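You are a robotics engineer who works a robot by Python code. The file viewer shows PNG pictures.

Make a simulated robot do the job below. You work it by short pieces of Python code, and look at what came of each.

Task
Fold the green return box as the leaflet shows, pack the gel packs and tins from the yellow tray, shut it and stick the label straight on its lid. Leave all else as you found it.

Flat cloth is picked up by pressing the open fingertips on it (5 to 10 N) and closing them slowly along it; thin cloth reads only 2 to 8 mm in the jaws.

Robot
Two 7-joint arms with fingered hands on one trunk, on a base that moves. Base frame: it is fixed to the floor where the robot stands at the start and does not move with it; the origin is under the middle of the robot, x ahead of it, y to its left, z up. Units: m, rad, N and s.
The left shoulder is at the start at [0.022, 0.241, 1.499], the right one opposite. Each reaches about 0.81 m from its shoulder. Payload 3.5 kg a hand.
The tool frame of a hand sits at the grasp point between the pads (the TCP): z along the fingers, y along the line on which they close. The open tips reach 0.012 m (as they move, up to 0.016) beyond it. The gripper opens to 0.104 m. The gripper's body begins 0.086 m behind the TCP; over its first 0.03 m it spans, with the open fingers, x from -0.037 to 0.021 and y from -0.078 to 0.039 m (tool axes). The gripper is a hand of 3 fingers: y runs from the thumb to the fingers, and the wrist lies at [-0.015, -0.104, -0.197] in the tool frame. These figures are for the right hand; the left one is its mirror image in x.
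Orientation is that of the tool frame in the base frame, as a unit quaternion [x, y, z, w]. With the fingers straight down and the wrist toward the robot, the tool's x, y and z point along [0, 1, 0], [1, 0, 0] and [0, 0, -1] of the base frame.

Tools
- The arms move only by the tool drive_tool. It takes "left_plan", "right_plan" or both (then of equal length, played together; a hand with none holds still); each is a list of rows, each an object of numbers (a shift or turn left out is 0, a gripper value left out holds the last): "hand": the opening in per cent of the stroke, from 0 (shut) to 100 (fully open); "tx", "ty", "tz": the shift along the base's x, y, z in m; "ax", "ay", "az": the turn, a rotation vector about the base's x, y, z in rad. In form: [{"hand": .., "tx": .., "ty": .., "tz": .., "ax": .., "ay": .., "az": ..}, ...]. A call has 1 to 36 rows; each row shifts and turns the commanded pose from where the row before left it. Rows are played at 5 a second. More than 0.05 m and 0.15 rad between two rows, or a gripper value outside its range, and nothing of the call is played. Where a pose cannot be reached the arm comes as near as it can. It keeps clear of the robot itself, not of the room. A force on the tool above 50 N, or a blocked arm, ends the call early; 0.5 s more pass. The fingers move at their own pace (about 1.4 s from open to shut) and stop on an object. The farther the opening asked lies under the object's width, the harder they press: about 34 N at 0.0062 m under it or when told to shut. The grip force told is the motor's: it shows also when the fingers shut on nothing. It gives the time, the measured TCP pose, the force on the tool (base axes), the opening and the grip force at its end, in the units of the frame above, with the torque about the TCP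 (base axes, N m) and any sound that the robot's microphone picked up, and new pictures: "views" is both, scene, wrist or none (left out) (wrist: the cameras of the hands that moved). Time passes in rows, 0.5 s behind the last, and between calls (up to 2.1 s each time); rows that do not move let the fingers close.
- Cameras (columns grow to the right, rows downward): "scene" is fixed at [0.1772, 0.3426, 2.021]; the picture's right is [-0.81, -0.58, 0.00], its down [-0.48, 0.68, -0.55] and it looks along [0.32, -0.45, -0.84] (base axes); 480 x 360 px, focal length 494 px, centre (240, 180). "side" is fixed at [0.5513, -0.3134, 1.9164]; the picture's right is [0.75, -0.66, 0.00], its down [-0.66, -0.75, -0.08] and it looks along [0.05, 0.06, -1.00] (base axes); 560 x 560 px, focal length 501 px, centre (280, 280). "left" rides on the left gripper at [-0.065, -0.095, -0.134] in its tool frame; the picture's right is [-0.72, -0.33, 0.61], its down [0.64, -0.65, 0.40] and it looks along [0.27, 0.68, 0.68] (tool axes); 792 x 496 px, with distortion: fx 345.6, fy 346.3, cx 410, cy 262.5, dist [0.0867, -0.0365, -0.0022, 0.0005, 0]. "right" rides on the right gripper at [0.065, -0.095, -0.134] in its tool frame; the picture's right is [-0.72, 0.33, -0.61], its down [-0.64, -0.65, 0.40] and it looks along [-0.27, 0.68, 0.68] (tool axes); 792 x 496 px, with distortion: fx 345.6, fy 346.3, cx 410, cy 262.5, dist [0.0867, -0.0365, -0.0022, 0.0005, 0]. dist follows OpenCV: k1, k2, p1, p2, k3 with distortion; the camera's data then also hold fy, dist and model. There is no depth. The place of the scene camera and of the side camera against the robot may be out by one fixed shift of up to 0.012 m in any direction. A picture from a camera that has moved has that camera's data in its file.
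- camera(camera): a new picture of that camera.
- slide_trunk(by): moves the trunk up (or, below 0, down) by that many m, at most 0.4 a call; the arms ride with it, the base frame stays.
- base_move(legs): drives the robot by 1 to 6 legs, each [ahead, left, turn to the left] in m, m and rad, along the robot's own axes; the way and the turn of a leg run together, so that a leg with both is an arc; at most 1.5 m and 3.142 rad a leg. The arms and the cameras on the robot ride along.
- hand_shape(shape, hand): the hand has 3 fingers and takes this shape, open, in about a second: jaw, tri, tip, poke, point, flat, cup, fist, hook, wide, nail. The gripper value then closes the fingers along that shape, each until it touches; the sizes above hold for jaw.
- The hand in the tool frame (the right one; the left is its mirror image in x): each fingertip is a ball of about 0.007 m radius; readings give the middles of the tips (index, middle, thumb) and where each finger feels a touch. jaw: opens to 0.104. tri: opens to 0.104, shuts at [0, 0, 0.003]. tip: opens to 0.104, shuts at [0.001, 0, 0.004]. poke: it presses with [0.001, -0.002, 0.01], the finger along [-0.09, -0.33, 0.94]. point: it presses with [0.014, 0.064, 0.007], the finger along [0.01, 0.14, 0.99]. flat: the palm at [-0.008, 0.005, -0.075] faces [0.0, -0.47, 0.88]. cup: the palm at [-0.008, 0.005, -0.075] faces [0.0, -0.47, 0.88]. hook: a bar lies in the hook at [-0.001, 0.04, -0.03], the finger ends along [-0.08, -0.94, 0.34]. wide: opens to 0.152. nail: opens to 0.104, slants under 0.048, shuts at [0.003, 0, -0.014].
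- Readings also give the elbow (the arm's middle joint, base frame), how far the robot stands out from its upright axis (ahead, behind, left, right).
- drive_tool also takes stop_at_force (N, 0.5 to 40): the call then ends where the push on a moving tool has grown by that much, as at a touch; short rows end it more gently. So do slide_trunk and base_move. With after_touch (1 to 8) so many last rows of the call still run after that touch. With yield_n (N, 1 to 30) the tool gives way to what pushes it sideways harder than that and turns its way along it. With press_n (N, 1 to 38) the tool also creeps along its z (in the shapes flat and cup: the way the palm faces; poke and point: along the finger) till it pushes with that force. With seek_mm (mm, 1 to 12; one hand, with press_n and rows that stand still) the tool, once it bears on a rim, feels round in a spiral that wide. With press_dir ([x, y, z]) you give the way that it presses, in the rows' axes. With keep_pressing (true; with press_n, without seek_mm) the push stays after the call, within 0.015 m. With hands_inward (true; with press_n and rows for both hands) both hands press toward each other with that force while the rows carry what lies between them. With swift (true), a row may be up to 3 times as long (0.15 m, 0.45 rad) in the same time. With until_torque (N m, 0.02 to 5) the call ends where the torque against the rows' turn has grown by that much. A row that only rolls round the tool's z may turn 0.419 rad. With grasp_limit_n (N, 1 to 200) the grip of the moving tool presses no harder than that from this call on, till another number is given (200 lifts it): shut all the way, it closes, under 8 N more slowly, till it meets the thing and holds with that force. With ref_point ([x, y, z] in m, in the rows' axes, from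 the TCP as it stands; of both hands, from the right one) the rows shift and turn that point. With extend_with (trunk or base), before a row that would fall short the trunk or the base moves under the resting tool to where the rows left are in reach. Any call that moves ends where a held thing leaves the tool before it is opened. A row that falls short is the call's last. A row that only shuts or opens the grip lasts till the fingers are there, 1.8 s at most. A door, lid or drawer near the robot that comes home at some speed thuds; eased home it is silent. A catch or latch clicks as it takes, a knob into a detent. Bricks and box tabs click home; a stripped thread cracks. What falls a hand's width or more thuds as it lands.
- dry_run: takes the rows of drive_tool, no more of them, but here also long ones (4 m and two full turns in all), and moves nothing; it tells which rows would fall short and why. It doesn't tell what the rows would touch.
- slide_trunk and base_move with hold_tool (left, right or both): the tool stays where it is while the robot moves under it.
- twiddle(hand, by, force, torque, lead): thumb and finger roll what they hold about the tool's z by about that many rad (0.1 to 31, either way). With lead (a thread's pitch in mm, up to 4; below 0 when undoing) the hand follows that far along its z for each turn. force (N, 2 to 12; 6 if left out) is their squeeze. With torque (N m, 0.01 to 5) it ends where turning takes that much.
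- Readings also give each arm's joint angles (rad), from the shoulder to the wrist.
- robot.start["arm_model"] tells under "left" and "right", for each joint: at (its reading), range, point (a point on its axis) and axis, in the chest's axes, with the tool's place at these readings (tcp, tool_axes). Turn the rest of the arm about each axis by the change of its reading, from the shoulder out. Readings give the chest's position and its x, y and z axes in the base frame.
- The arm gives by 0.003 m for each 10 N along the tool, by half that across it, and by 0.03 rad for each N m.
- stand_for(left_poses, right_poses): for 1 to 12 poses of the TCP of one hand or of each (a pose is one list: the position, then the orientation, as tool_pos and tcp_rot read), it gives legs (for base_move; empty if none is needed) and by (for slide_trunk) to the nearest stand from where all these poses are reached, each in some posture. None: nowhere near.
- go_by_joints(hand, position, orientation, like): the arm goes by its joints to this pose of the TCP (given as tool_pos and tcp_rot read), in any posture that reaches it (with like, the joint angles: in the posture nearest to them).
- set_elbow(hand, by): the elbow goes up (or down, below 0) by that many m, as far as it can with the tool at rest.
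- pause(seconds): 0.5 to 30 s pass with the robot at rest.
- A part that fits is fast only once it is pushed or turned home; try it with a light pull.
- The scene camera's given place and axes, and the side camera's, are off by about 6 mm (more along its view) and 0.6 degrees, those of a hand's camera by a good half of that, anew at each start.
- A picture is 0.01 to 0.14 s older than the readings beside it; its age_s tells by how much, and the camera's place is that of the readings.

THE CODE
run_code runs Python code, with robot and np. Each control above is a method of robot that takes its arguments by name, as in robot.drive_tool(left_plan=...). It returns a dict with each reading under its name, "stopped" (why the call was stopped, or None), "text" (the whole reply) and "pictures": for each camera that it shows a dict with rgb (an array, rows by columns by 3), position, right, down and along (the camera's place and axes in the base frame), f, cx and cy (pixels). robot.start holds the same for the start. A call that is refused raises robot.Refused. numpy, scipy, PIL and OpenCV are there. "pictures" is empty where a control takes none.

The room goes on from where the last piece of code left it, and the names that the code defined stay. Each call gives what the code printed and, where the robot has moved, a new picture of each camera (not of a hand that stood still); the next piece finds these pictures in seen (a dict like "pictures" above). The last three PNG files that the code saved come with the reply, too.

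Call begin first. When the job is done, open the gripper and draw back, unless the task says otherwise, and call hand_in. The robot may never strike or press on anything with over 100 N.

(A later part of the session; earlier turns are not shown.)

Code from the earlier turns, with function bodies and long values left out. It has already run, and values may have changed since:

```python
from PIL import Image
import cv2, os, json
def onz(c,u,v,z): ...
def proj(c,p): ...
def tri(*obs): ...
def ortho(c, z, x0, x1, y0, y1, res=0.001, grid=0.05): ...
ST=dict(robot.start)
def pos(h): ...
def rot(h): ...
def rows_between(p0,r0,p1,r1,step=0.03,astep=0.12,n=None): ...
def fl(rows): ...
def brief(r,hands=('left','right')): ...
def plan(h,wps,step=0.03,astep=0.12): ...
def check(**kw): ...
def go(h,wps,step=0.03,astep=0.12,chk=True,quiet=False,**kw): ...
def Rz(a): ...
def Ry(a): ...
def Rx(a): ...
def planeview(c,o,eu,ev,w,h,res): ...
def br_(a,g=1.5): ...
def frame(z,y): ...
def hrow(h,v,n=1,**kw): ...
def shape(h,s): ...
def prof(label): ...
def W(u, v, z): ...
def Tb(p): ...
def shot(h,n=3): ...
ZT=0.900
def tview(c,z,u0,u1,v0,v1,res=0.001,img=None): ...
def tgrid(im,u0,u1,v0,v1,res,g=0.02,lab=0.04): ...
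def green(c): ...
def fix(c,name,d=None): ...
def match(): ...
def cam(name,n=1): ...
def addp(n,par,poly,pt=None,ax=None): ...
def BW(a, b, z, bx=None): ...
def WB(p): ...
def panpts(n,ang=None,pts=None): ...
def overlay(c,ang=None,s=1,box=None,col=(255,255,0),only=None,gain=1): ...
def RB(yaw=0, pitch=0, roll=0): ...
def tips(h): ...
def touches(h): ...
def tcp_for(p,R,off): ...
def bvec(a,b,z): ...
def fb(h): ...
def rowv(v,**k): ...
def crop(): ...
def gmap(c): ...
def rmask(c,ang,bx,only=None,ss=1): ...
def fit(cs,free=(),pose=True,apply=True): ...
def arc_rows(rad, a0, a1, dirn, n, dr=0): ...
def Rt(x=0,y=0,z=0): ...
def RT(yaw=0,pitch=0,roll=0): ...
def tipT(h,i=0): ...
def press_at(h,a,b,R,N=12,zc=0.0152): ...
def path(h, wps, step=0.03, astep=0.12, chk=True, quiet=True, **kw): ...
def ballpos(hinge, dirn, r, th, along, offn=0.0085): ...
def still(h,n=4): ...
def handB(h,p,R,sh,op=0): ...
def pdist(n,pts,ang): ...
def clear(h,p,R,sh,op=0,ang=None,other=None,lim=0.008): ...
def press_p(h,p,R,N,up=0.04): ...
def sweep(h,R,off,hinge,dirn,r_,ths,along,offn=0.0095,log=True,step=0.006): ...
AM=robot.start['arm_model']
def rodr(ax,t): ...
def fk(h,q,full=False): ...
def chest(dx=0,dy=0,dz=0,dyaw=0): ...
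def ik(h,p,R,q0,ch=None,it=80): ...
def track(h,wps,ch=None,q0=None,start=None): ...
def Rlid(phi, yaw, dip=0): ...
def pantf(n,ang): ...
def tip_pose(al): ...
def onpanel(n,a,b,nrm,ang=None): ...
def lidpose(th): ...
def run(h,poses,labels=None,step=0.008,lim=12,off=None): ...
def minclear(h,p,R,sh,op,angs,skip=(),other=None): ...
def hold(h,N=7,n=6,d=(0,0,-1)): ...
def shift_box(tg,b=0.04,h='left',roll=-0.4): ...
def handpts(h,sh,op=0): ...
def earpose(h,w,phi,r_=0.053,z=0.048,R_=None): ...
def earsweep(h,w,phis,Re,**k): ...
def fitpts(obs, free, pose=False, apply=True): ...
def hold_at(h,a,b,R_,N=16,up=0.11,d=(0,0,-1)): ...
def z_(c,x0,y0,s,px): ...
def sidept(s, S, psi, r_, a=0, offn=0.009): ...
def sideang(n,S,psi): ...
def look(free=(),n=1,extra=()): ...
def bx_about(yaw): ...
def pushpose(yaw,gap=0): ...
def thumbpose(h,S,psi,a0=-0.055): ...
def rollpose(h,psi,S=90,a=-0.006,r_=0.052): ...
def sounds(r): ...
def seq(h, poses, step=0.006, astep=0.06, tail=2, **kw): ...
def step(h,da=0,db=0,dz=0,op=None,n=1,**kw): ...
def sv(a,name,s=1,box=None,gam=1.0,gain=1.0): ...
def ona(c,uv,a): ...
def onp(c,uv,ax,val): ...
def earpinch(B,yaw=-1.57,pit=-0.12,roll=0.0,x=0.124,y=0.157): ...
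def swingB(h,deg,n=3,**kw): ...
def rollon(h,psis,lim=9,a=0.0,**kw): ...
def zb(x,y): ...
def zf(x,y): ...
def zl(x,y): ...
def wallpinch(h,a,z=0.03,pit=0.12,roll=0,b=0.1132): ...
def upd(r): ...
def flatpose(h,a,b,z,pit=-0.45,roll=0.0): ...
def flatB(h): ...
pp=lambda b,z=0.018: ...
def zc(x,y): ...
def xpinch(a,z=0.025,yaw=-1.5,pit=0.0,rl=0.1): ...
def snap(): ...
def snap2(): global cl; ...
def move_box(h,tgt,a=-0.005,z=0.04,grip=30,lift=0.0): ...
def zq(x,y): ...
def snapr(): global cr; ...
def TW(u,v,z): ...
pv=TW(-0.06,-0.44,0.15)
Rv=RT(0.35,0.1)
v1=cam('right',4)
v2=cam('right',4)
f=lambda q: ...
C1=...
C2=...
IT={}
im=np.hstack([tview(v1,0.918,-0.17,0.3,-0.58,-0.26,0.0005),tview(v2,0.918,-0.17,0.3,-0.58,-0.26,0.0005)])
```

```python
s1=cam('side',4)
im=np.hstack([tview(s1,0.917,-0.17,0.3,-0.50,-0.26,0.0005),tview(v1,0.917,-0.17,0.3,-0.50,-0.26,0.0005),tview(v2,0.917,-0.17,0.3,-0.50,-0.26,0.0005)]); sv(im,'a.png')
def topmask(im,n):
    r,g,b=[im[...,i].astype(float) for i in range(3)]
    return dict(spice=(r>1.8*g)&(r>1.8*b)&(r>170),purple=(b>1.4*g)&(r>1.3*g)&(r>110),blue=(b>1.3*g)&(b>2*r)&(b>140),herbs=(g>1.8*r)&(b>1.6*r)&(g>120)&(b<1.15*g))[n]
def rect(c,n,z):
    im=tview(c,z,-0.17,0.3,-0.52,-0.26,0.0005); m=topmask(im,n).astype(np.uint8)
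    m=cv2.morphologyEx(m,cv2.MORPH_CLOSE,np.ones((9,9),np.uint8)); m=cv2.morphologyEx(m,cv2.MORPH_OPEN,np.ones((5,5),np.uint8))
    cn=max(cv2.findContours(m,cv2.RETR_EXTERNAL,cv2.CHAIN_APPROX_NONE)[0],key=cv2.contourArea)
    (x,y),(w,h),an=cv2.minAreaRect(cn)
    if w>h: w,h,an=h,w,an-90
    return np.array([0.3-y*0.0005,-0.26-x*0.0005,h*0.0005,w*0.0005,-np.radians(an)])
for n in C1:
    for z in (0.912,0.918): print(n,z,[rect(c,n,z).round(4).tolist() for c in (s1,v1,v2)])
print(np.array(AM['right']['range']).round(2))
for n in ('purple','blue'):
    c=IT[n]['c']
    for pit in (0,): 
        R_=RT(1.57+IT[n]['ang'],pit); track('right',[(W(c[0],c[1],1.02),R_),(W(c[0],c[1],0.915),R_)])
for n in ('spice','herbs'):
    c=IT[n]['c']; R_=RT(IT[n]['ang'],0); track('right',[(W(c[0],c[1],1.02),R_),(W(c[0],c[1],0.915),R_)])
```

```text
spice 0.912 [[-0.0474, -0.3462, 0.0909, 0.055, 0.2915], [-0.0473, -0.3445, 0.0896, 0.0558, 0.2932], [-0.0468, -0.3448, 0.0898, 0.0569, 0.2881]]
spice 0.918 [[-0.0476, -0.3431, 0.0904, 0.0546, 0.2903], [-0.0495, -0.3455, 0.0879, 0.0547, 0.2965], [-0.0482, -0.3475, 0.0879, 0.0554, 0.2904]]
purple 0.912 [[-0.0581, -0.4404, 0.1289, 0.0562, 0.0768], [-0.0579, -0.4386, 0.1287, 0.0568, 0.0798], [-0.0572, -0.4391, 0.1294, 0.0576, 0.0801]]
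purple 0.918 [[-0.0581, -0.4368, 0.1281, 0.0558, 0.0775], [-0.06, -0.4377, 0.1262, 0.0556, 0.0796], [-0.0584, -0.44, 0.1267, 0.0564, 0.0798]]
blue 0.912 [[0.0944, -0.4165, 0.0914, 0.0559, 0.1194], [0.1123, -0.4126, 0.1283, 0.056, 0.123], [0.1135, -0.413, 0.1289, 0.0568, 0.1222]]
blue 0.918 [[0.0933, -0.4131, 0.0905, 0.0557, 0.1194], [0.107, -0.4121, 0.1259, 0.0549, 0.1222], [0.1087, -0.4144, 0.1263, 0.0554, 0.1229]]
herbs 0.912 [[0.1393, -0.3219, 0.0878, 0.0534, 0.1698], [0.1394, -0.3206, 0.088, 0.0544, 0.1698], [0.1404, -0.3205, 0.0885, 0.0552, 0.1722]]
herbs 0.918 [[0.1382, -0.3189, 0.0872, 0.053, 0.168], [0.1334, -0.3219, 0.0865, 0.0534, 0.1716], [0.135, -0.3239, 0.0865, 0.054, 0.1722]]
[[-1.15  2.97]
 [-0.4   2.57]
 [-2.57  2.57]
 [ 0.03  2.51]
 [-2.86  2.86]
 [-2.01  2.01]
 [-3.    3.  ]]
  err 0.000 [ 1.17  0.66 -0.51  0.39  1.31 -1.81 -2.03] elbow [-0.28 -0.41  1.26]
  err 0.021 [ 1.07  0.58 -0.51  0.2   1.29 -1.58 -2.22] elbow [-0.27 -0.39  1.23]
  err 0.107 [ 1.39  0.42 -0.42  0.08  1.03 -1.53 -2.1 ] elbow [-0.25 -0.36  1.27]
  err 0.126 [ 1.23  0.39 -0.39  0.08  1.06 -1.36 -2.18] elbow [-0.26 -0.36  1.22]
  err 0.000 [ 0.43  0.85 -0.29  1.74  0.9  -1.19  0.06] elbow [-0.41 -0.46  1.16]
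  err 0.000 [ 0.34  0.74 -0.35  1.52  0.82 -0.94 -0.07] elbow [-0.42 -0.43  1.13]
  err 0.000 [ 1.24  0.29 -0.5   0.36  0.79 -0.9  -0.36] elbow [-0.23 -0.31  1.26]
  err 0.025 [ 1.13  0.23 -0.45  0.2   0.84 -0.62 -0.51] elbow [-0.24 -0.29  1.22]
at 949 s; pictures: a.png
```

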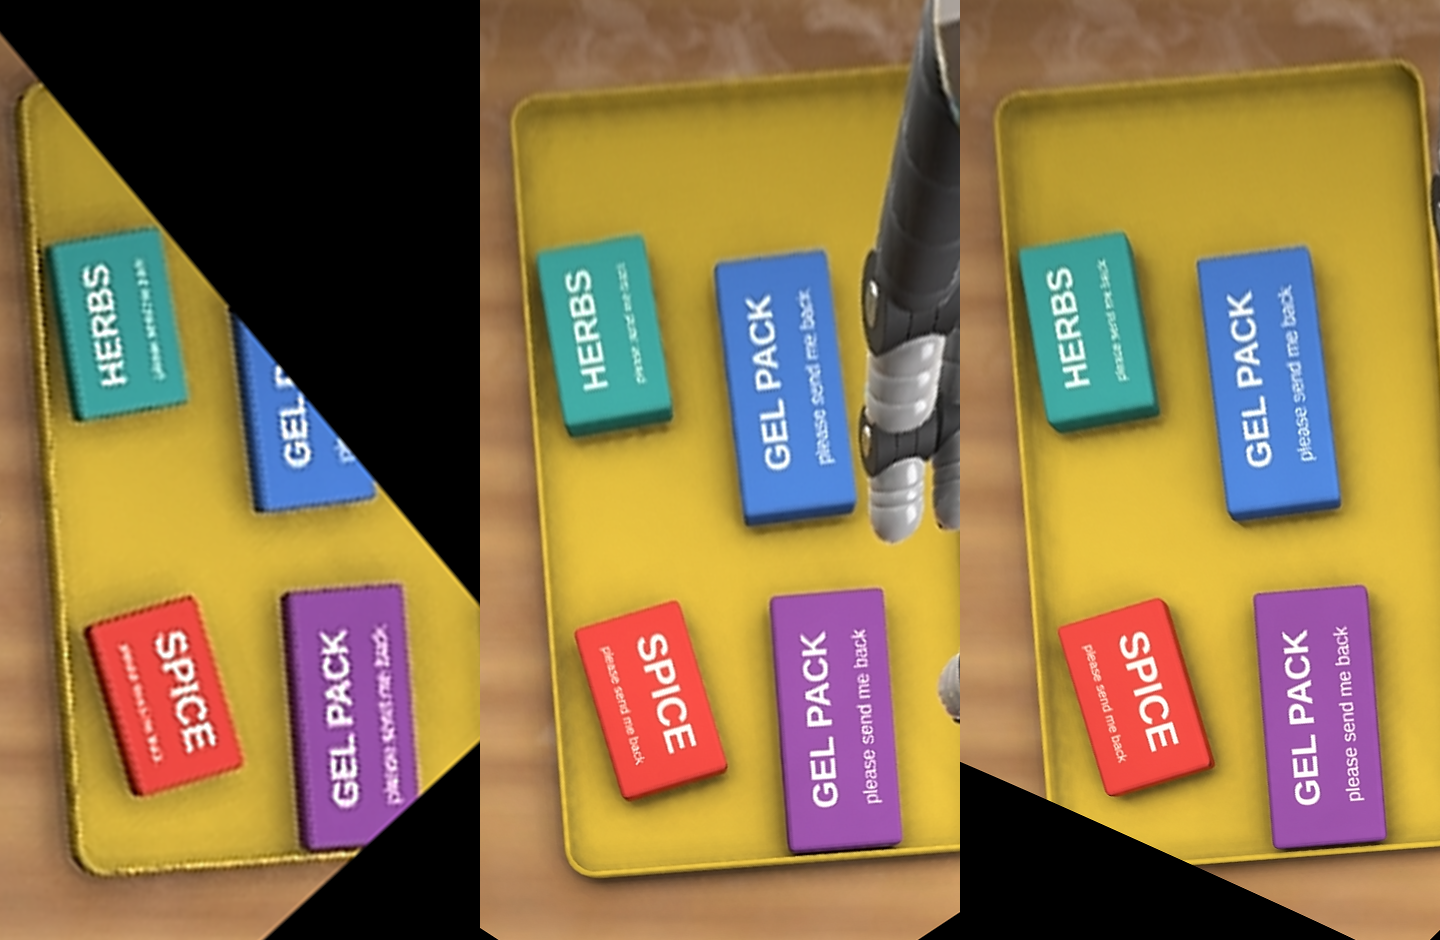

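```python
ITM=dict(spice=(-0.0475,-0.345,0.291),purple=(-0.058,-0.439,0.079),blue=(0.112,-0.413,0.122),herbs=(0.139,-0.3208,0.171))
c0,A0=chest(); bs=np.array(ST['robot x, y, heading']); print(Tb([bs[0],bs[1],0]),Tb(c0),Tb(c0+A0@np.array(AM['right']['point'][0])))
def chest_at(du,dv,dh,dz):
    b=np.array([bs[0],bs[1],0]); Q=Rz(dh).as_matrix(); b2=b+np.array(W(du,dv,0))-np.array(W(0,0,0))
    return b2+Q@(c0-b)+[0,0,dz],Q@A0
poses={n:(W(u,v,0.915),RT(an+(1.57 if n in('purple','blue') else 0),0,-0.08 if n in('purple','blue') else 0)) for n,(u,v,an) in ITM.items()}
poses['boxL']=(BW(0.004,0.046,0.015),RB(1.57,0,-0.08)); poses['boxR']=(BW(0.004,-0.036,0.015),RB(1.57,0,-0.08)); poses['box0']=(BW(0.0,0.046,0.03),RB(0,0)); poses['box0hi']=(BW(0.0,0.0,0.13),RB(0,0))
q0=np.array([0.6,0.7,-0.5,1.4,1.2,-1.3,-0.8])
for st in ((0.05,-0.15,0.3,-0.08),(0.05,-0.18,0.45,-0.08),(0.06,-0.22,0.45,-0.10),(0.05,-0.25,0.6,-0.10)):
    ch=chest_at(*st); print(st)
    for n,(p,R_) in poses.items():
        q,e,el=ik('right',np.array(p),R_,q0,ch,it=200); print('   ',n,'%.3f'%e,q.round(2),el.round(2))
```

```text
[-0.5508  0.0059  0.    ] [-0.5319  0.0052  1.3413] [-0.5115 -0.1683  1.3404]
(0.05, -0.15, 0.3, -0.08)
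    spice 0.000 [-0.16  0.92 -0.07  2.3   0.51 -1.24  0.64] [-0.33 -0.59  1.07]
    purple 0.000 [-0.29  1.27  0.11  1.76  1.87 -1.14 -1.41] [-0.31 -0.64  1.17]
    blue 0.000 [ 0.89  0.78 -0.45  0.79  1.49 -1.57 -1.7 ] [-0.16 -0.5   1.13]
    herbs 0.000 [ 0.56  0.65 -0.36  1.55  0.51 -1.24  0.42] [-0.2  -0.49  1.06]
    boxL 0.000 [ 0.75  0.17 -0.84  1.55  0.86 -1.28 -0.47] [-0.18 -0.33  1.04]
    boxR 0.000 [ 0.65  0.38 -0.74  1.76  0.95 -1.32 -0.51] [-0.19 -0.4   1.04]
    box0 0.000 [ 0.58 -0.17 -0.86  1.62 -0.28 -1.79  1.01] [-0.25 -0.25  1.02]
    box0hi 0.000 [ 1.25  0.2  -1.31  1.89  0.6  -1.96  1.62] [-0.11 -0.31  1.16]
(0.05, -0.18, 0.45, -0.08)
    spice 0.000 [-0.43  0.92  0.12  2.4   0.44 -1.25  0.78] [-0.3  -0.62  1.09]
    purple 0.000 [-0.75  1.09  0.6   1.91  1.78 -1.16 -1.33] [-0.3  -0.65  1.16]
    blue 0.000 [ 0.56  0.99 -0.28  1.09  1.63 -1.47 -1.54] [-0.15 -0.55  1.12]
    herbs 0.000 [ 0.37  0.78 -0.24  1.7   0.51 -1.26  0.56] [-0.18 -0.52  1.06]
    boxL 0.000 [ 0.72  0.26 -0.79  1.63  0.81 -1.28 -0.36] [-0.16 -0.34  1.04]
    boxR 0.000 [ 0.58  0.48 -0.69  1.85  0.91 -1.3  -0.4 ] [-0.16 -0.41  1.03]
    box0 0.000 [ 0.58 -0.12 -0.8   1.64 -0.31 -1.84  1.07] [-0.23 -0.25  1.02]
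    box0hi 0.000 [ 1.34  0.3  -1.39  1.93  0.71 -1.96  1.79] [-0.08 -0.3   1.18]
(0.06, -0.22, 0.45, -0.1)
    spice 0.003 [-0.2   0.89 -0.07  2.46  0.39 -1.44  0.84] [-0.27 -0.63  1.05]
    purple 0.000 [-0.7   1.11  0.57  2.05  1.71 -1.14 -1.15] [-0.29 -0.69  1.14]
    blue 0.000 [ 0.54  0.99 -0.28  1.27  1.61 -1.45 -1.38] [-0.15 -0.59  1.1 ]
    herbs 0.000 [ 0.45  0.72 -0.3   1.76  0.45 -1.38  0.62] [-0.16 -0.54  1.04]
    boxL 0.000 [ 0.8   0.15 -0.83  1.55  0.78 -1.3  -0.31] [-0.14 -0.34  1.03]
    boxR 0.000 [ 0.67  0.37 -0.75  1.81  0.86 -1.35 -0.32] [-0.14 -0.42  1.02]
    box0 0.000 [ 0.67 -0.22 -0.83  1.5  -0.3  -1.85  1.11] [-0.22 -0.25  1.02]
    box0hi 0.000 [ 1.41  0.17 -1.4   1.79  0.76 -1.96  1.8 ] [-0.07 -0.3   1.18]
(0.05, -0.25, 0.6, -0.1)
    spice 0.016 [-0.34  0.91  0.06  2.46  0.39 -1.43  0.93] [-0.23 -0.64  1.06]
    purple 0.000 [-0.84  0.92  0.77  2.13  1.64 -1.2  -1.11] [-0.29 -0.69  1.12]
    blue 0.000 [ 0.21  1.16 -0.1   1.39  1.76 -1.3  -1.33] [-0.14 -0.62  1.12]
    herbs 0.000 [ 0.3   0.83 -0.17  1.84  0.47 -1.38  0.73] [-0.14 -0.56  1.05]
    boxL 0.000 [ 0.78  0.25 -0.77  1.58  0.76 -1.29 -0.24] [-0.12 -0.34  1.03]
    boxR 0.000 [ 0.63  0.47 -0.68  1.85  0.84 -1.33 -0.24] [-0.12 -0.42  1.02]
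    box0 0.000 [ 0.7  -0.15 -0.75  1.51 -0.3  -1.88  1.16] [-0.21 -0.26  1.02]
    box0hi 0.000 [ 1.45  0.28 -1.42  1.8   0.81 -1.96  1.88] [-0.06 -0.3   1.19]
at 949 s; pictures: none, as the robot has not moved
```

```python
path('right',[(TW(-0.13,-0.44,0.21),RT(0.6,0.0))],step=0.03)
path('left',[(TW(-0.19,0.26,0.2),RT(-1.0,-0.2))],step=0.03)
r=upd(robot.base_move(legs=[[0,-0.15,0],[0.045,0,0],[0,0,0.3]])); print(r['stopped'],ST['robot x, y, heading'],Tb([*ST['robot x, y, heading'][:2],0]))
r=upd(robot.slide_trunk(by=-0.06)); print(r['stopped'],Tb(chest()[0]),Tb(pos('left')),Tb(pos('right')))
cs=look(('B',),2)
```

```text
None [0.1329, -0.6707, 0.413] [-0.5049 -0.1436  0.    ]
None [-0.4773 -0.138   1.2824] [-0.2373  0.2041  1.0412] [ 0.0272 -0.4459  1.0517]
{'u': -0.0706, 'v': -0.0249, 'yaw': 0.0646} {'B': 86.6} -19536 -19536
at 957 s; pictures: scene, right, left, side
```

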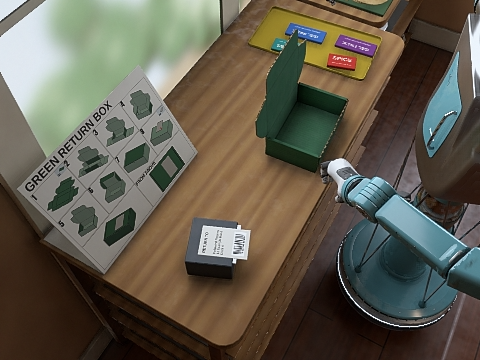

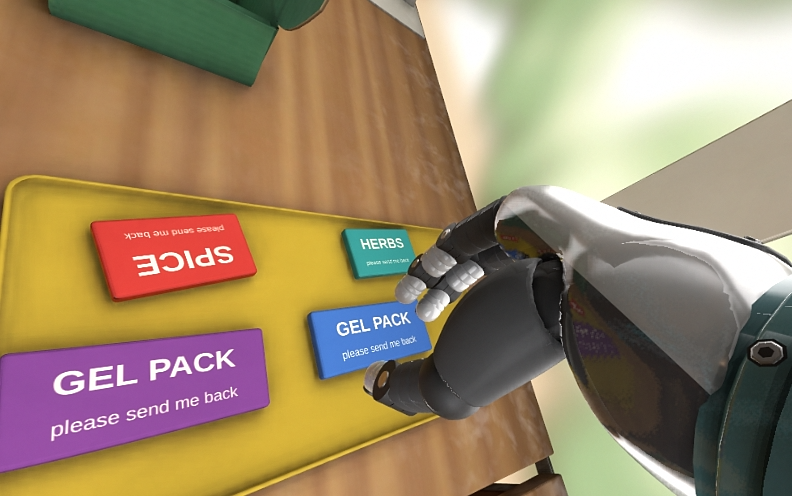

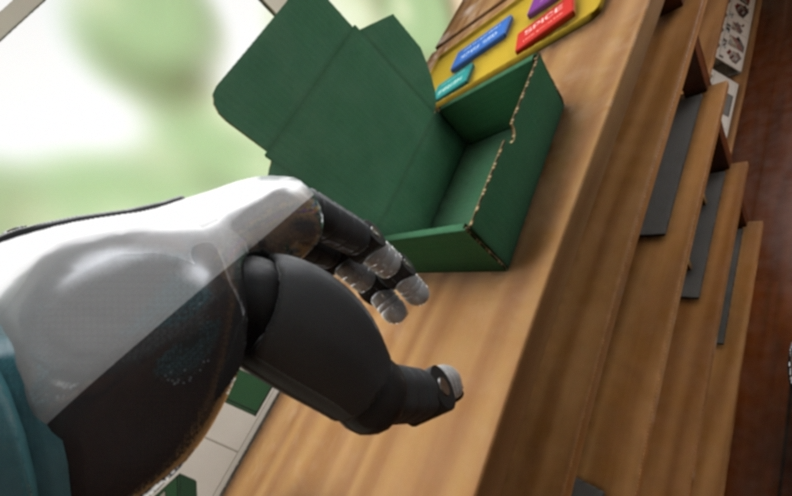

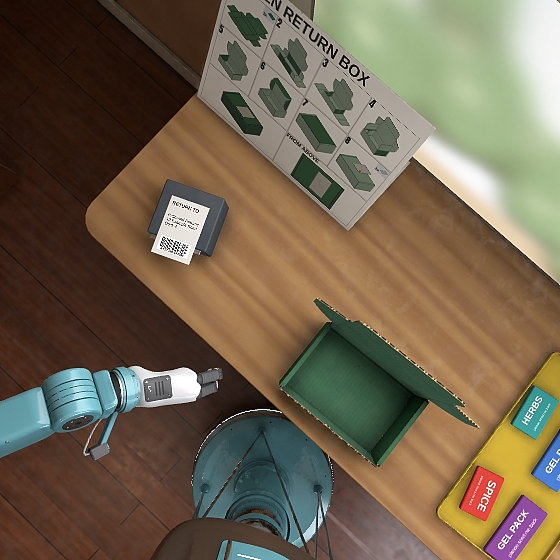

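```python
v3=cam('right',3); print([ (n,rect(v3,n,0.9145).round(4).tolist()) for n in ('spice',)])
def pickpose(n,z):
    u,v,an=ITM[n]; pk=n in('purple','blue')
    R_=RT(an+(np.pi/2 if pk else 0),0,-0.06 if pk else -0.0)
    return tcp_for(np.array(W(u,v,z)),R_,[-0.001,0,0.0035]),R_
p,R_=pickpose('purple',0.911)
hrow('right',70)
path('right',[(p+[0,0,0.08],R_),(p+[0,0,0.025],R_)],step=0.025)
v3=cam('right',3); print(rect(v3,'purple',0.9145).round(4),[Tb(pos('right')+rot('right').apply(t)).round(4).tolist() for t in ST['right_fingertips']])
def drawitem(c,n,z=0.9145,s=1.5):
    u,v,an=ITM[n]; L,Wd=(0.128,0.056) if n in('purple','blue') else (0.089,0.055)
    im=sv(c['rgb'],None,s); e1=np.array([np.cos(an),np.sin(an)]); e2=np.array([-e1[1],e1[0]])
    cs_=[np.array([u,v])+i*L/2*e1+j*Wd/2*e2 for i,j in((1,1),(1,-1),(-1,-1),(-1,1),(1,1))]
    for a,b in zip(cs_,cs_[1:]):
        for t in np.linspace(0,1,25):
            q=a+(b-a)*t; x,y=proj(c,np.array(W(q[0],q[1],z))[None])[0]; cv2.circle(im,(int((x+.5)*s),int((y+.5)*s)),1,(255,255,255),-1)
    return im
Image.fromarray(drawitem(v3,'purple')).save('a.png')
```

```text
[('spice', [-0.0462, -0.3448, 0.0884, 0.055, 0.2873])]
[-0.0699 -0.4394  0.1052  0.0584  0.0713] [[-0.0684, -0.3981, 0.9339], [-0.0505, -0.3971, 0.9343], [-0.0553, -0.485, 0.9342]]
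at 961 s; pictures: scene, right, side, a.png
```

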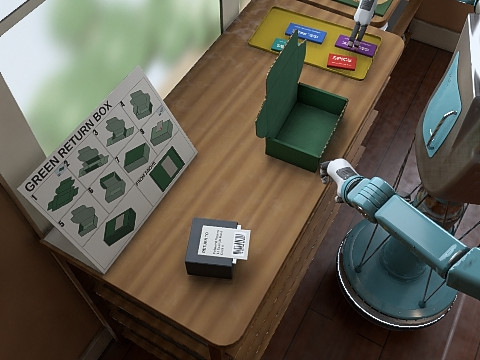

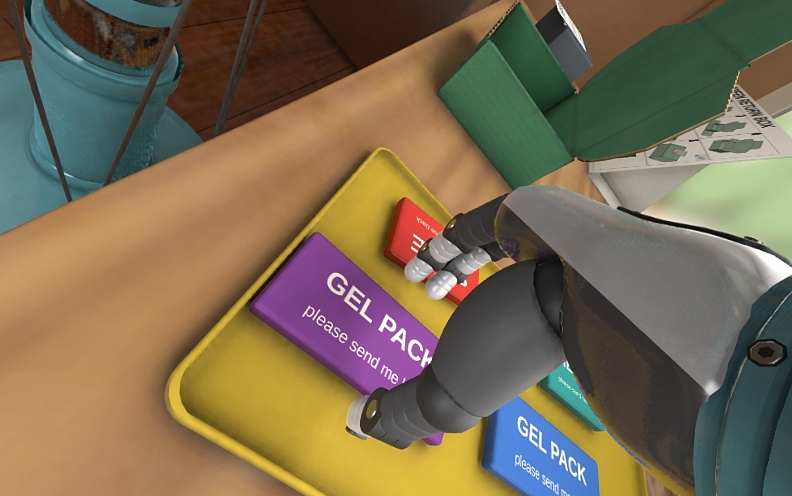

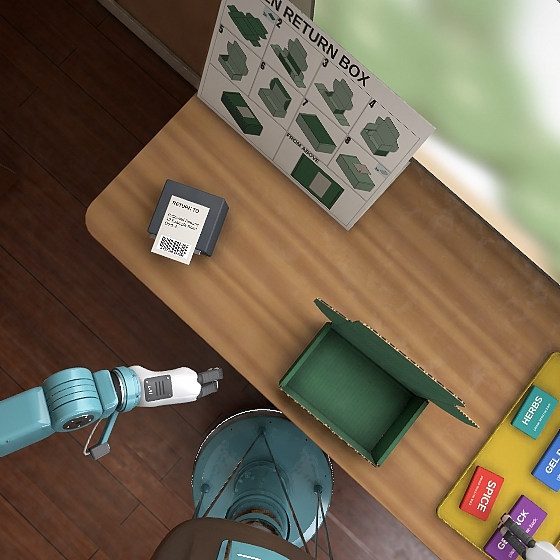

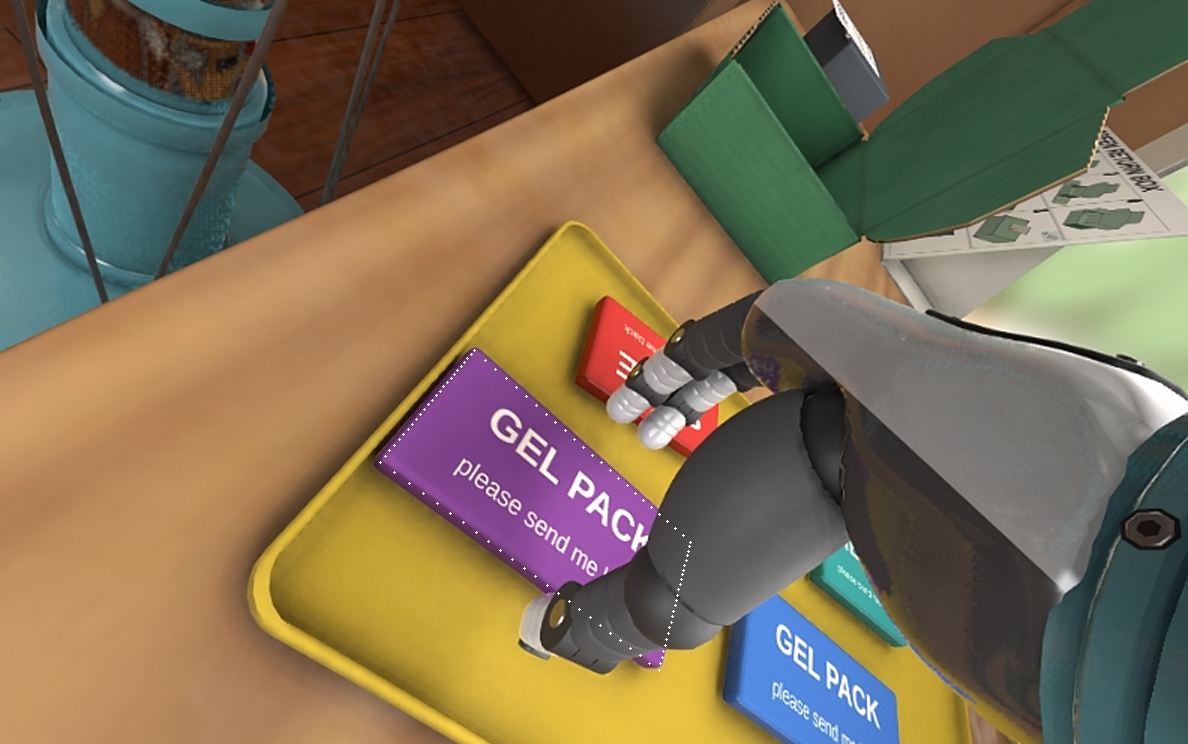

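```python
def pick(n,grip=14):
    p,R_=pickpose(n,0.911)
    p=p+np.array(W(0,0.002,0))-np.array(W(0,0,0)) if n in('purple','blue') else p
    path('right',[(p+[0,0,0.008],R_)],step=0.005,stop_at_force=3)
    path('right',[(p-[0,0,0.004],R_)],step=0.0015,stop_at_force=1.5)
    z=[Tb(pos('right')+rot('right').apply(t)).round(4).tolist() for t in ST['right_fingertips']]; print('down',z)
    if min(q[2] for q in z)>0.9145: print('too high'); return False
    path('right',[(pos('right')+[0,0,0.0012],None)])
    hrow('right',0,grasp_limit_n=grip); print('w',ST['right_width'],ST['right_grasp_force'],ST.get('right_touch'),ST['right_force'])
    path('right',[(pos('right')+[0,0,0.03],None)],step=0.006)
    r=upd(robot.pause(seconds=0.6)); print('w',ST['right_width'],ST['right_mean force'],ST['right_wrist_torque'],ST.get('right_touch'))
    return True
pick('purple')
v3=cam('right',2); sv(v3['rgb'],'a.png',1.5)
```

```text
time: 964.1 | Rtool_pos: [0.6084, -0.9178, 0.9162] | Rtcp_rot: [-0.093, 0.995, 0.003, 0.029] | Rforce: [-0.2, -0.7, 0.3] | Rwrist_torque: [0.0, 0.02, 0.02] | Rwidth: 0.0717 | Rgrasp_force: 0.1 | Rtouch: [[0.0091, 0.0464, 0.0114], -, -] | stopped in row 8 (right hand): the force on the tool changed by as much as was asked; the commanded pose now lies on the row's line, as far along as the tool got
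down [[-0.0674, -0.3963, 0.9126], [-0.0494, -0.3951, 0.913], [-0.0535, -0.483, 0.9131]]
w 0.0536 14.0 [[0.0048, 0.0292, 0.0038], [-0.0112, 0.0295, 0.0045], [-0.0001, -0.029, 0.004]] [0.6, 0.3, 0.4]
w 0.0523 [-0.03, 0.04, -1.15] [0.01, -0.01, 0.01] [[0.0058, 0.0294, 0.0034], [-0.0109, 0.0287, 0.0042], [-0.0002, -0.0285, 0.0038]]
at 968 s; pictures: scene, right, side, a.png
```

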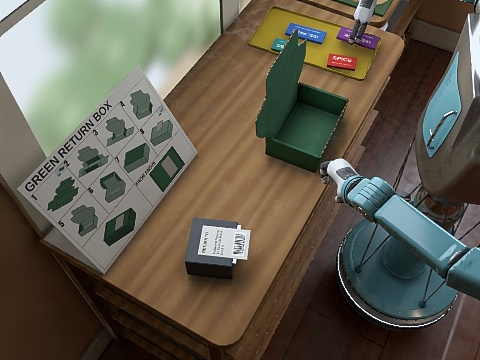

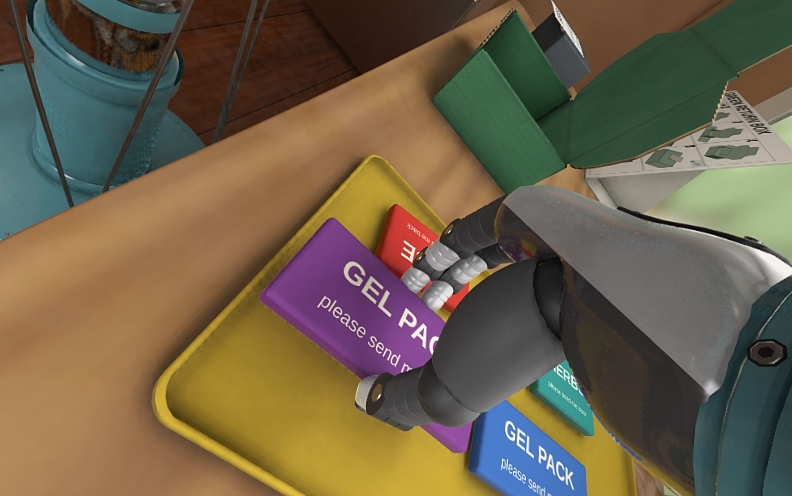

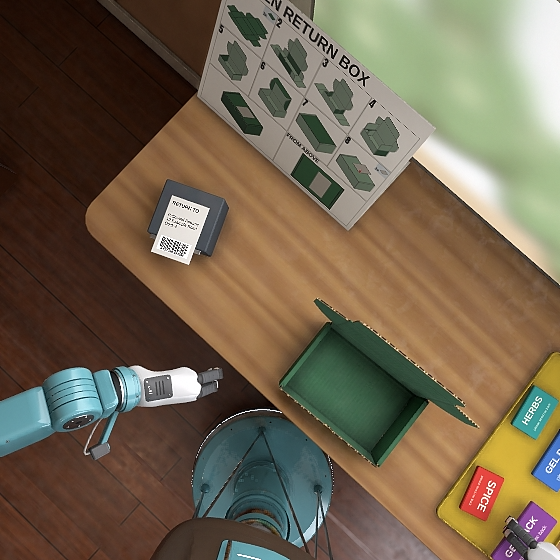

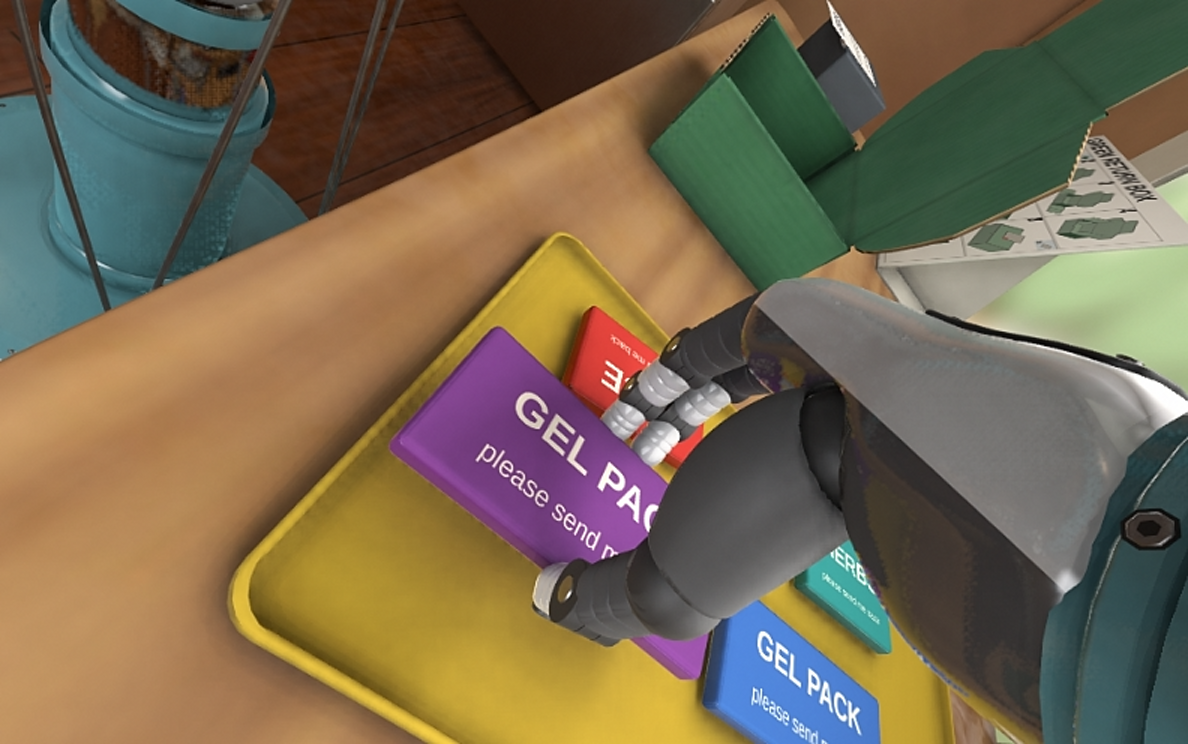

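```python
f=lambda q:((q[0]+.5)/1.5-.5,(q[1]+.5)/1.5-.5)
zt=np.mean([(pos('right')+rot('right').apply(t))[2] for t in ST['right_fingertips']])+0.0035
for q in ((498,327),(400,435),(700,668)):
    P_=onz(v3,*f(q),zt); print(rot('right').inv().apply(P_-pos('right')).round(4))
def placepose(a,b,z,roll=-0.06,off=0.0):
    R_=RB(np.pi/2,0,roll); return tcp_for(BW(a,b,z),R_,[-0.001+off,0,0.0035]),R_
for a,b,z,op in ((-0.005,-0.25,0.12,55),(-0.005,-0.15,0.12,55),(0.0,0.046,0.12,55),(0.003,0.046,0.06,55),(0.003,0.046,0.013,55),(0.003,0.046,0.013,66),(0.003,-0.036,0.013,66)):
    p,R_=placepose(a,b,z); print(a,b,z,clear('right',p,R_,'jaw',op,lim=0.012))
track('right',[(pos('right')+[0,0,0.08],rot('right')),placepose(-0.005,-0.2,0.12),placepose(0,0.046,0.12),placepose(0.003,0.046,0.013)])
```

```text
[ 0.0643  0.0225 -0.0038]
[ 0.0657 -0.0297 -0.0039]
[-0.0593 -0.0286  0.0036]
-0.005 -0.25 0.12 []
-0.005 -0.15 0.12 []
0.0 0.046 0.12 []
0.003 0.046 0.06 ['mid1-TL 5.7', 'mid1-IL 5.7']
0.003 0.046 0.013 ['idx2-base 2.4', 'mid0-eBL 5.9', 'mid0-SL 4.6', 'mid0-TL 3.8', 'mid0-IL -1.9', 'idx2-table 5.4']
0.003 0.046 0.013 ['idx2-base 2.5', 'mid0-eBL 3.8', 'mid0-SL 2.5', 'mid0-TL 1.7', 'mid0-IL -4.0', 'idx2-table 5.5']
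0.003 -0.036 0.013 ['idx2-base 2.5', 'idx2-table 5.5']
  err 0.000 [-0.11  1.09  0.43  1.88  1.75 -1.61 -1.17] elbow [-0.3  -0.62  1.15]
  err 0.000 [ 0.56  0.87 -0.41  2.1   1.41 -1.44 -0.57] elbow [-0.21 -0.54  1.11]
  err 0.000 [ 0.94  0.19 -0.84  1.69  0.98 -1.45 -0.29] elbow [-0.15 -0.32  1.1 ]
  err 0.000 [ 0.79  0.2  -0.9   1.53  0.9  -1.22 -0.46] elbow [-0.18 -0.33  1.07]
at 968 s; pictures: none, as the robot has not moved
```

```python
print(clear('right',*placepose(0.004,0.034,0.013,off=0.003),'jaw',66,lim=0.012),clear('right',*placepose(0.004,-0.048,0.013,off=0.003),'jaw',66,lim=0.012))
path('right',[(pos('right')+[0,0,0.075],None),placepose(-0.005,-0.22,0.12),placepose(0.0,0.034,0.12,off=0.003),placepose(0.004,0.034,0.088,off=0.003)],step=0.022)
print(ST['right_width'],ST['right_force'])
v3=cam('right',2); cs=look(('B',),2); Image.fromarray(overlay(v3,s=1.5,only=['F','B','TL','TR'])).save('a.png')
cl=cam('left',2); sv(cl['rgb'],'c.png',1.5)
```

```text
['idx2-base 2.7', 'mid0-IL 8.0', 'idx2-table 5.7'] ['idx2-base 2.7', 'thb1-eFR 10.8', 'thb1-eBR 9.0', 'thb0-TR 5.7', 'thb0-IR 5.7', 'idx2-table 5.7']
0.0517 [-0.3, 0.3, -0.4]
{'u': -0.0698, 'v': -0.0251, 'yaw': 0.063} {'B': 86.8} -12242 -12242
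at 974 s; pictures: scene, right, side, a.png, c.png
```

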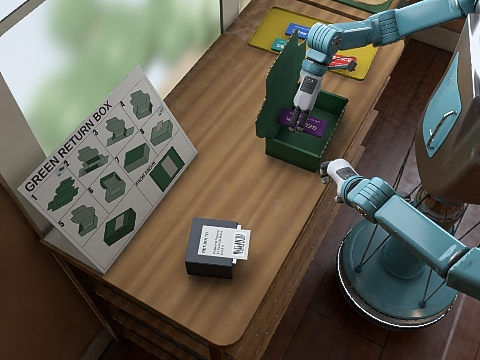

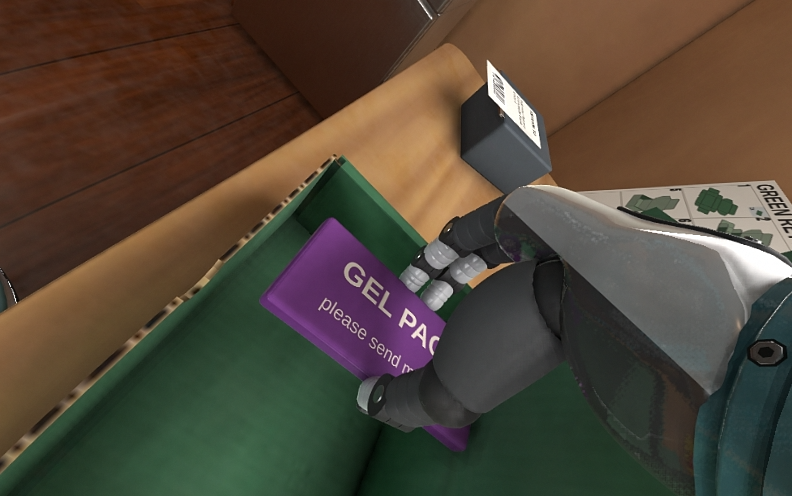

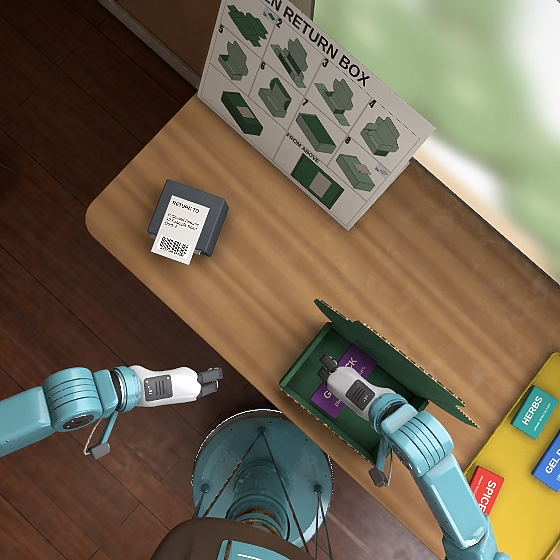

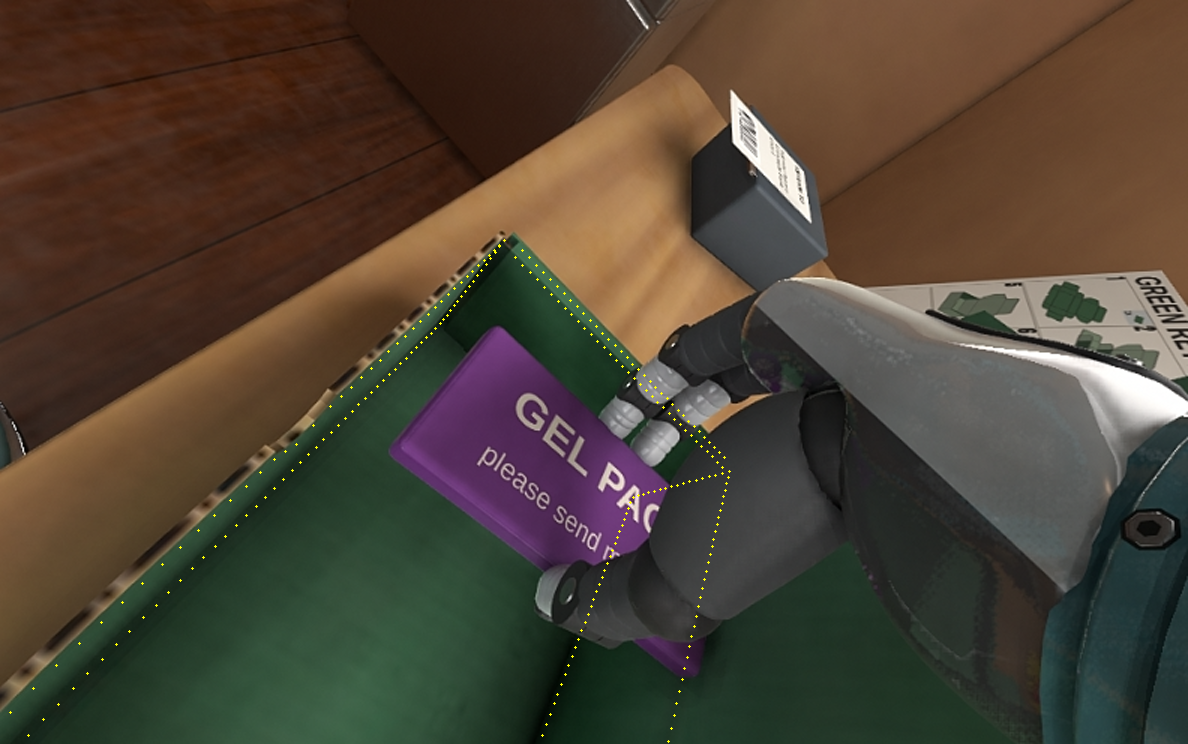

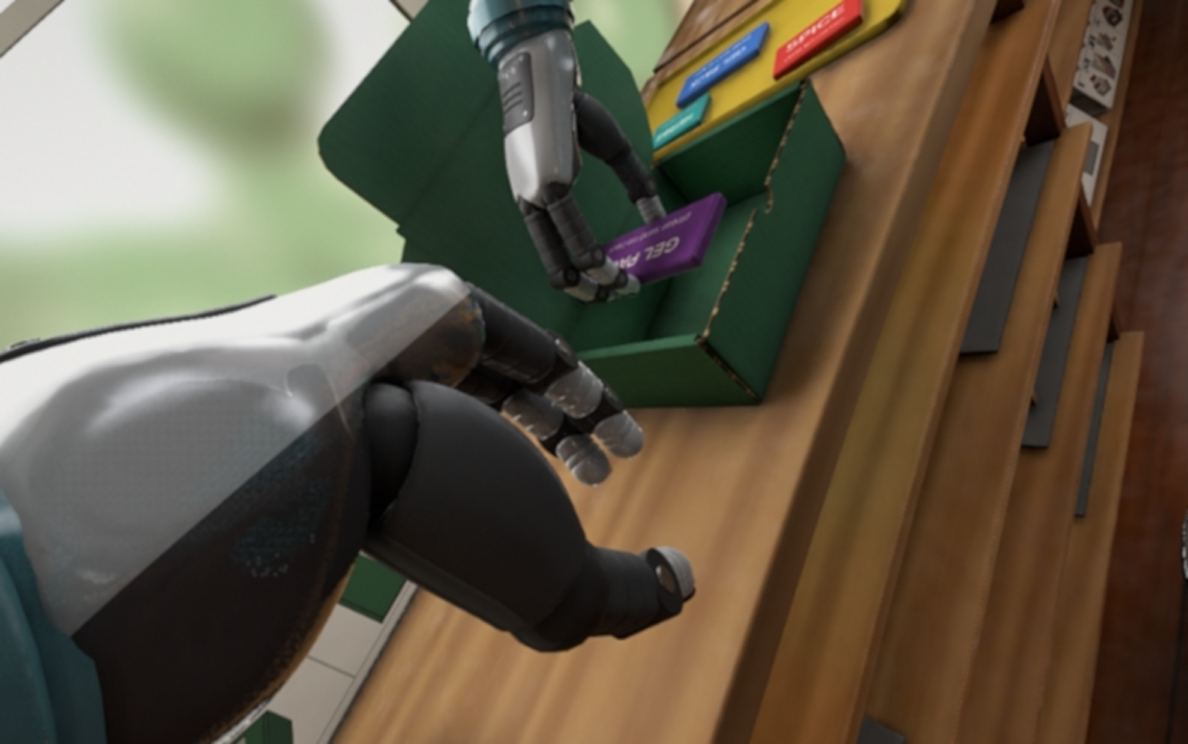

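```python
for q in ((0,700),(200,515),(350,378),(500,238)): print('Ftop',onp(v3,f(q),2,0.0727).round(4))
for q in ((0,760),(300,432)): pass
for q in ((540,735),(575,640)): print('Bfloor',onp(v3,f(q),2,0.003).round(4))
for q in ((385,375),(440,325),(215,530)): print('Ffloor?',onp(v3,f(q),2,0.003).round(4))
sv(v3['rgb'],'a.png',2,(0,130,560,496),0.6,1.6)
```

```text
Ftop [-0.0813 -0.0696  0.0727]
Ftop [-0.0808 -0.0289  0.0727]
Ftop [-0.0807  0.0203  0.0727]
Ftop [-0.0803  0.1121  0.0727]
Bfloor [ 0.0722 -0.0151  0.003 ]
Bfloor [0.0715 0.0248 0.003 ]
Ffloor? [-0.0749  0.0697  0.003 ]
Ffloor? [-0.0733  0.1116  0.003 ]
Ffloor? [-0.0775 -0.0149  0.003 ]
at 974 s; pictures: a.png
```

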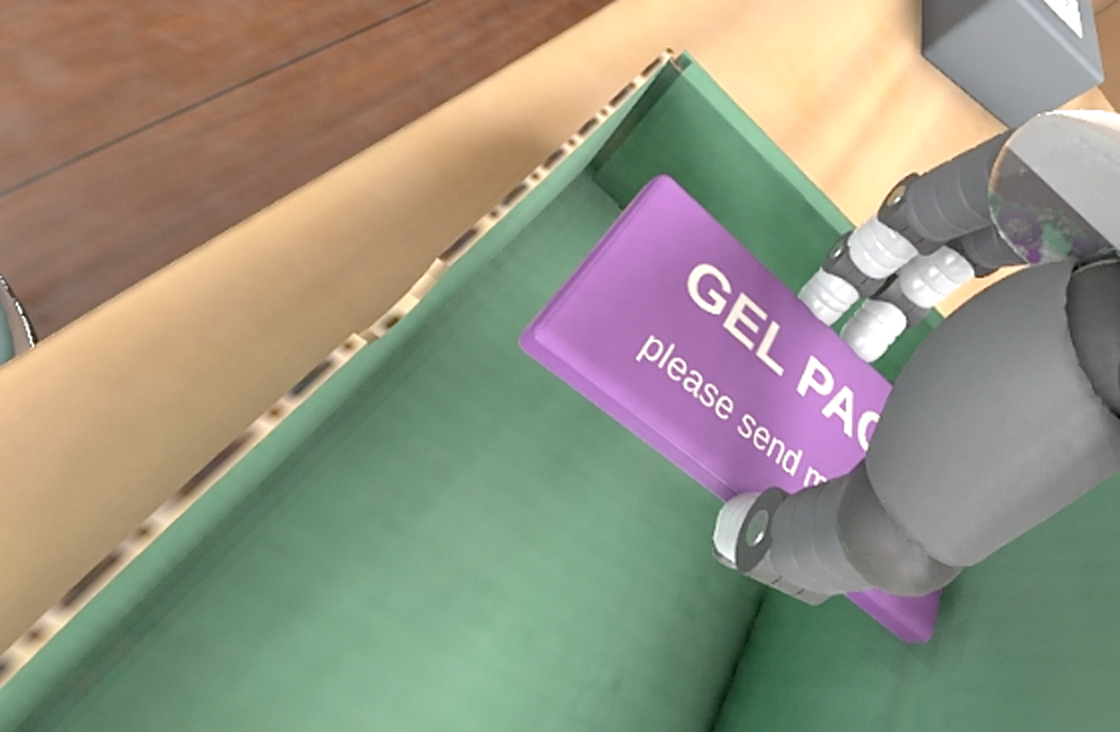

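```python
def place(a,b,zf,op,off=0.0,roll=-0.06):
    p,R_=placepose(a,b,zf+0.0105,roll,off)
    r=path('right',[(p+[0,0,0.008],R_)],step=0.006,stop_at_force=2.5)
    if not r['stopped']: r=path('right',[(p-[0,0,0.008],R_)],step=0.0015,stop_at_force=2)
    t=tips('right'); print(t,fb('right').round(1))
    if t[:,2].mean()>zf+0.017: print('stopped high'); return False
    hrow('right',op,n=2,grasp_limit_n=200)
    path('right',[(pos('right')+[0,0,0.025],None)],step=0.006); path('right',[(pos('right')+[0,0,0.08],None)],step=0.02)
    return True
place(0.0035,0.034,0.003,63,off=0.003)
v3=cam('right',2); sv(v3['rgb'],'a.png',1.5,None,0.7,1.4)
```

```text
time: 979.3 | Rtool_pos: [0.5526, -0.4728, 0.9163] | Rtcp_rot: [-0.085, 0.996, 0.003, 0.028] | Rforce: [0.9, 0.9, -0.1] | Rwrist_torque: [0.01, 0.0, -0.03] | Rwidth: 0.0516 | Rgrasp_force: 13.9 | Rtouch: [[0.0061, 0.0291, 0.0046], [-0.0108, 0.0292, 0.0038], [-0.0001, -0.0288, 0.0029]] | stopped in row 9 (right hand): the force on the tool changed by as much as was asked; the commanded pose now lies on the row's line, as far along as the tool got
[[-0.0015  0.0674  0.0123]
 [ 0.016   0.0675  0.013 ]
 [ 0.0054 -0.0011  0.0135]] [ 1.   0.7 -0.1]
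at 983 s; pictures: scene, right, side, a.png
```

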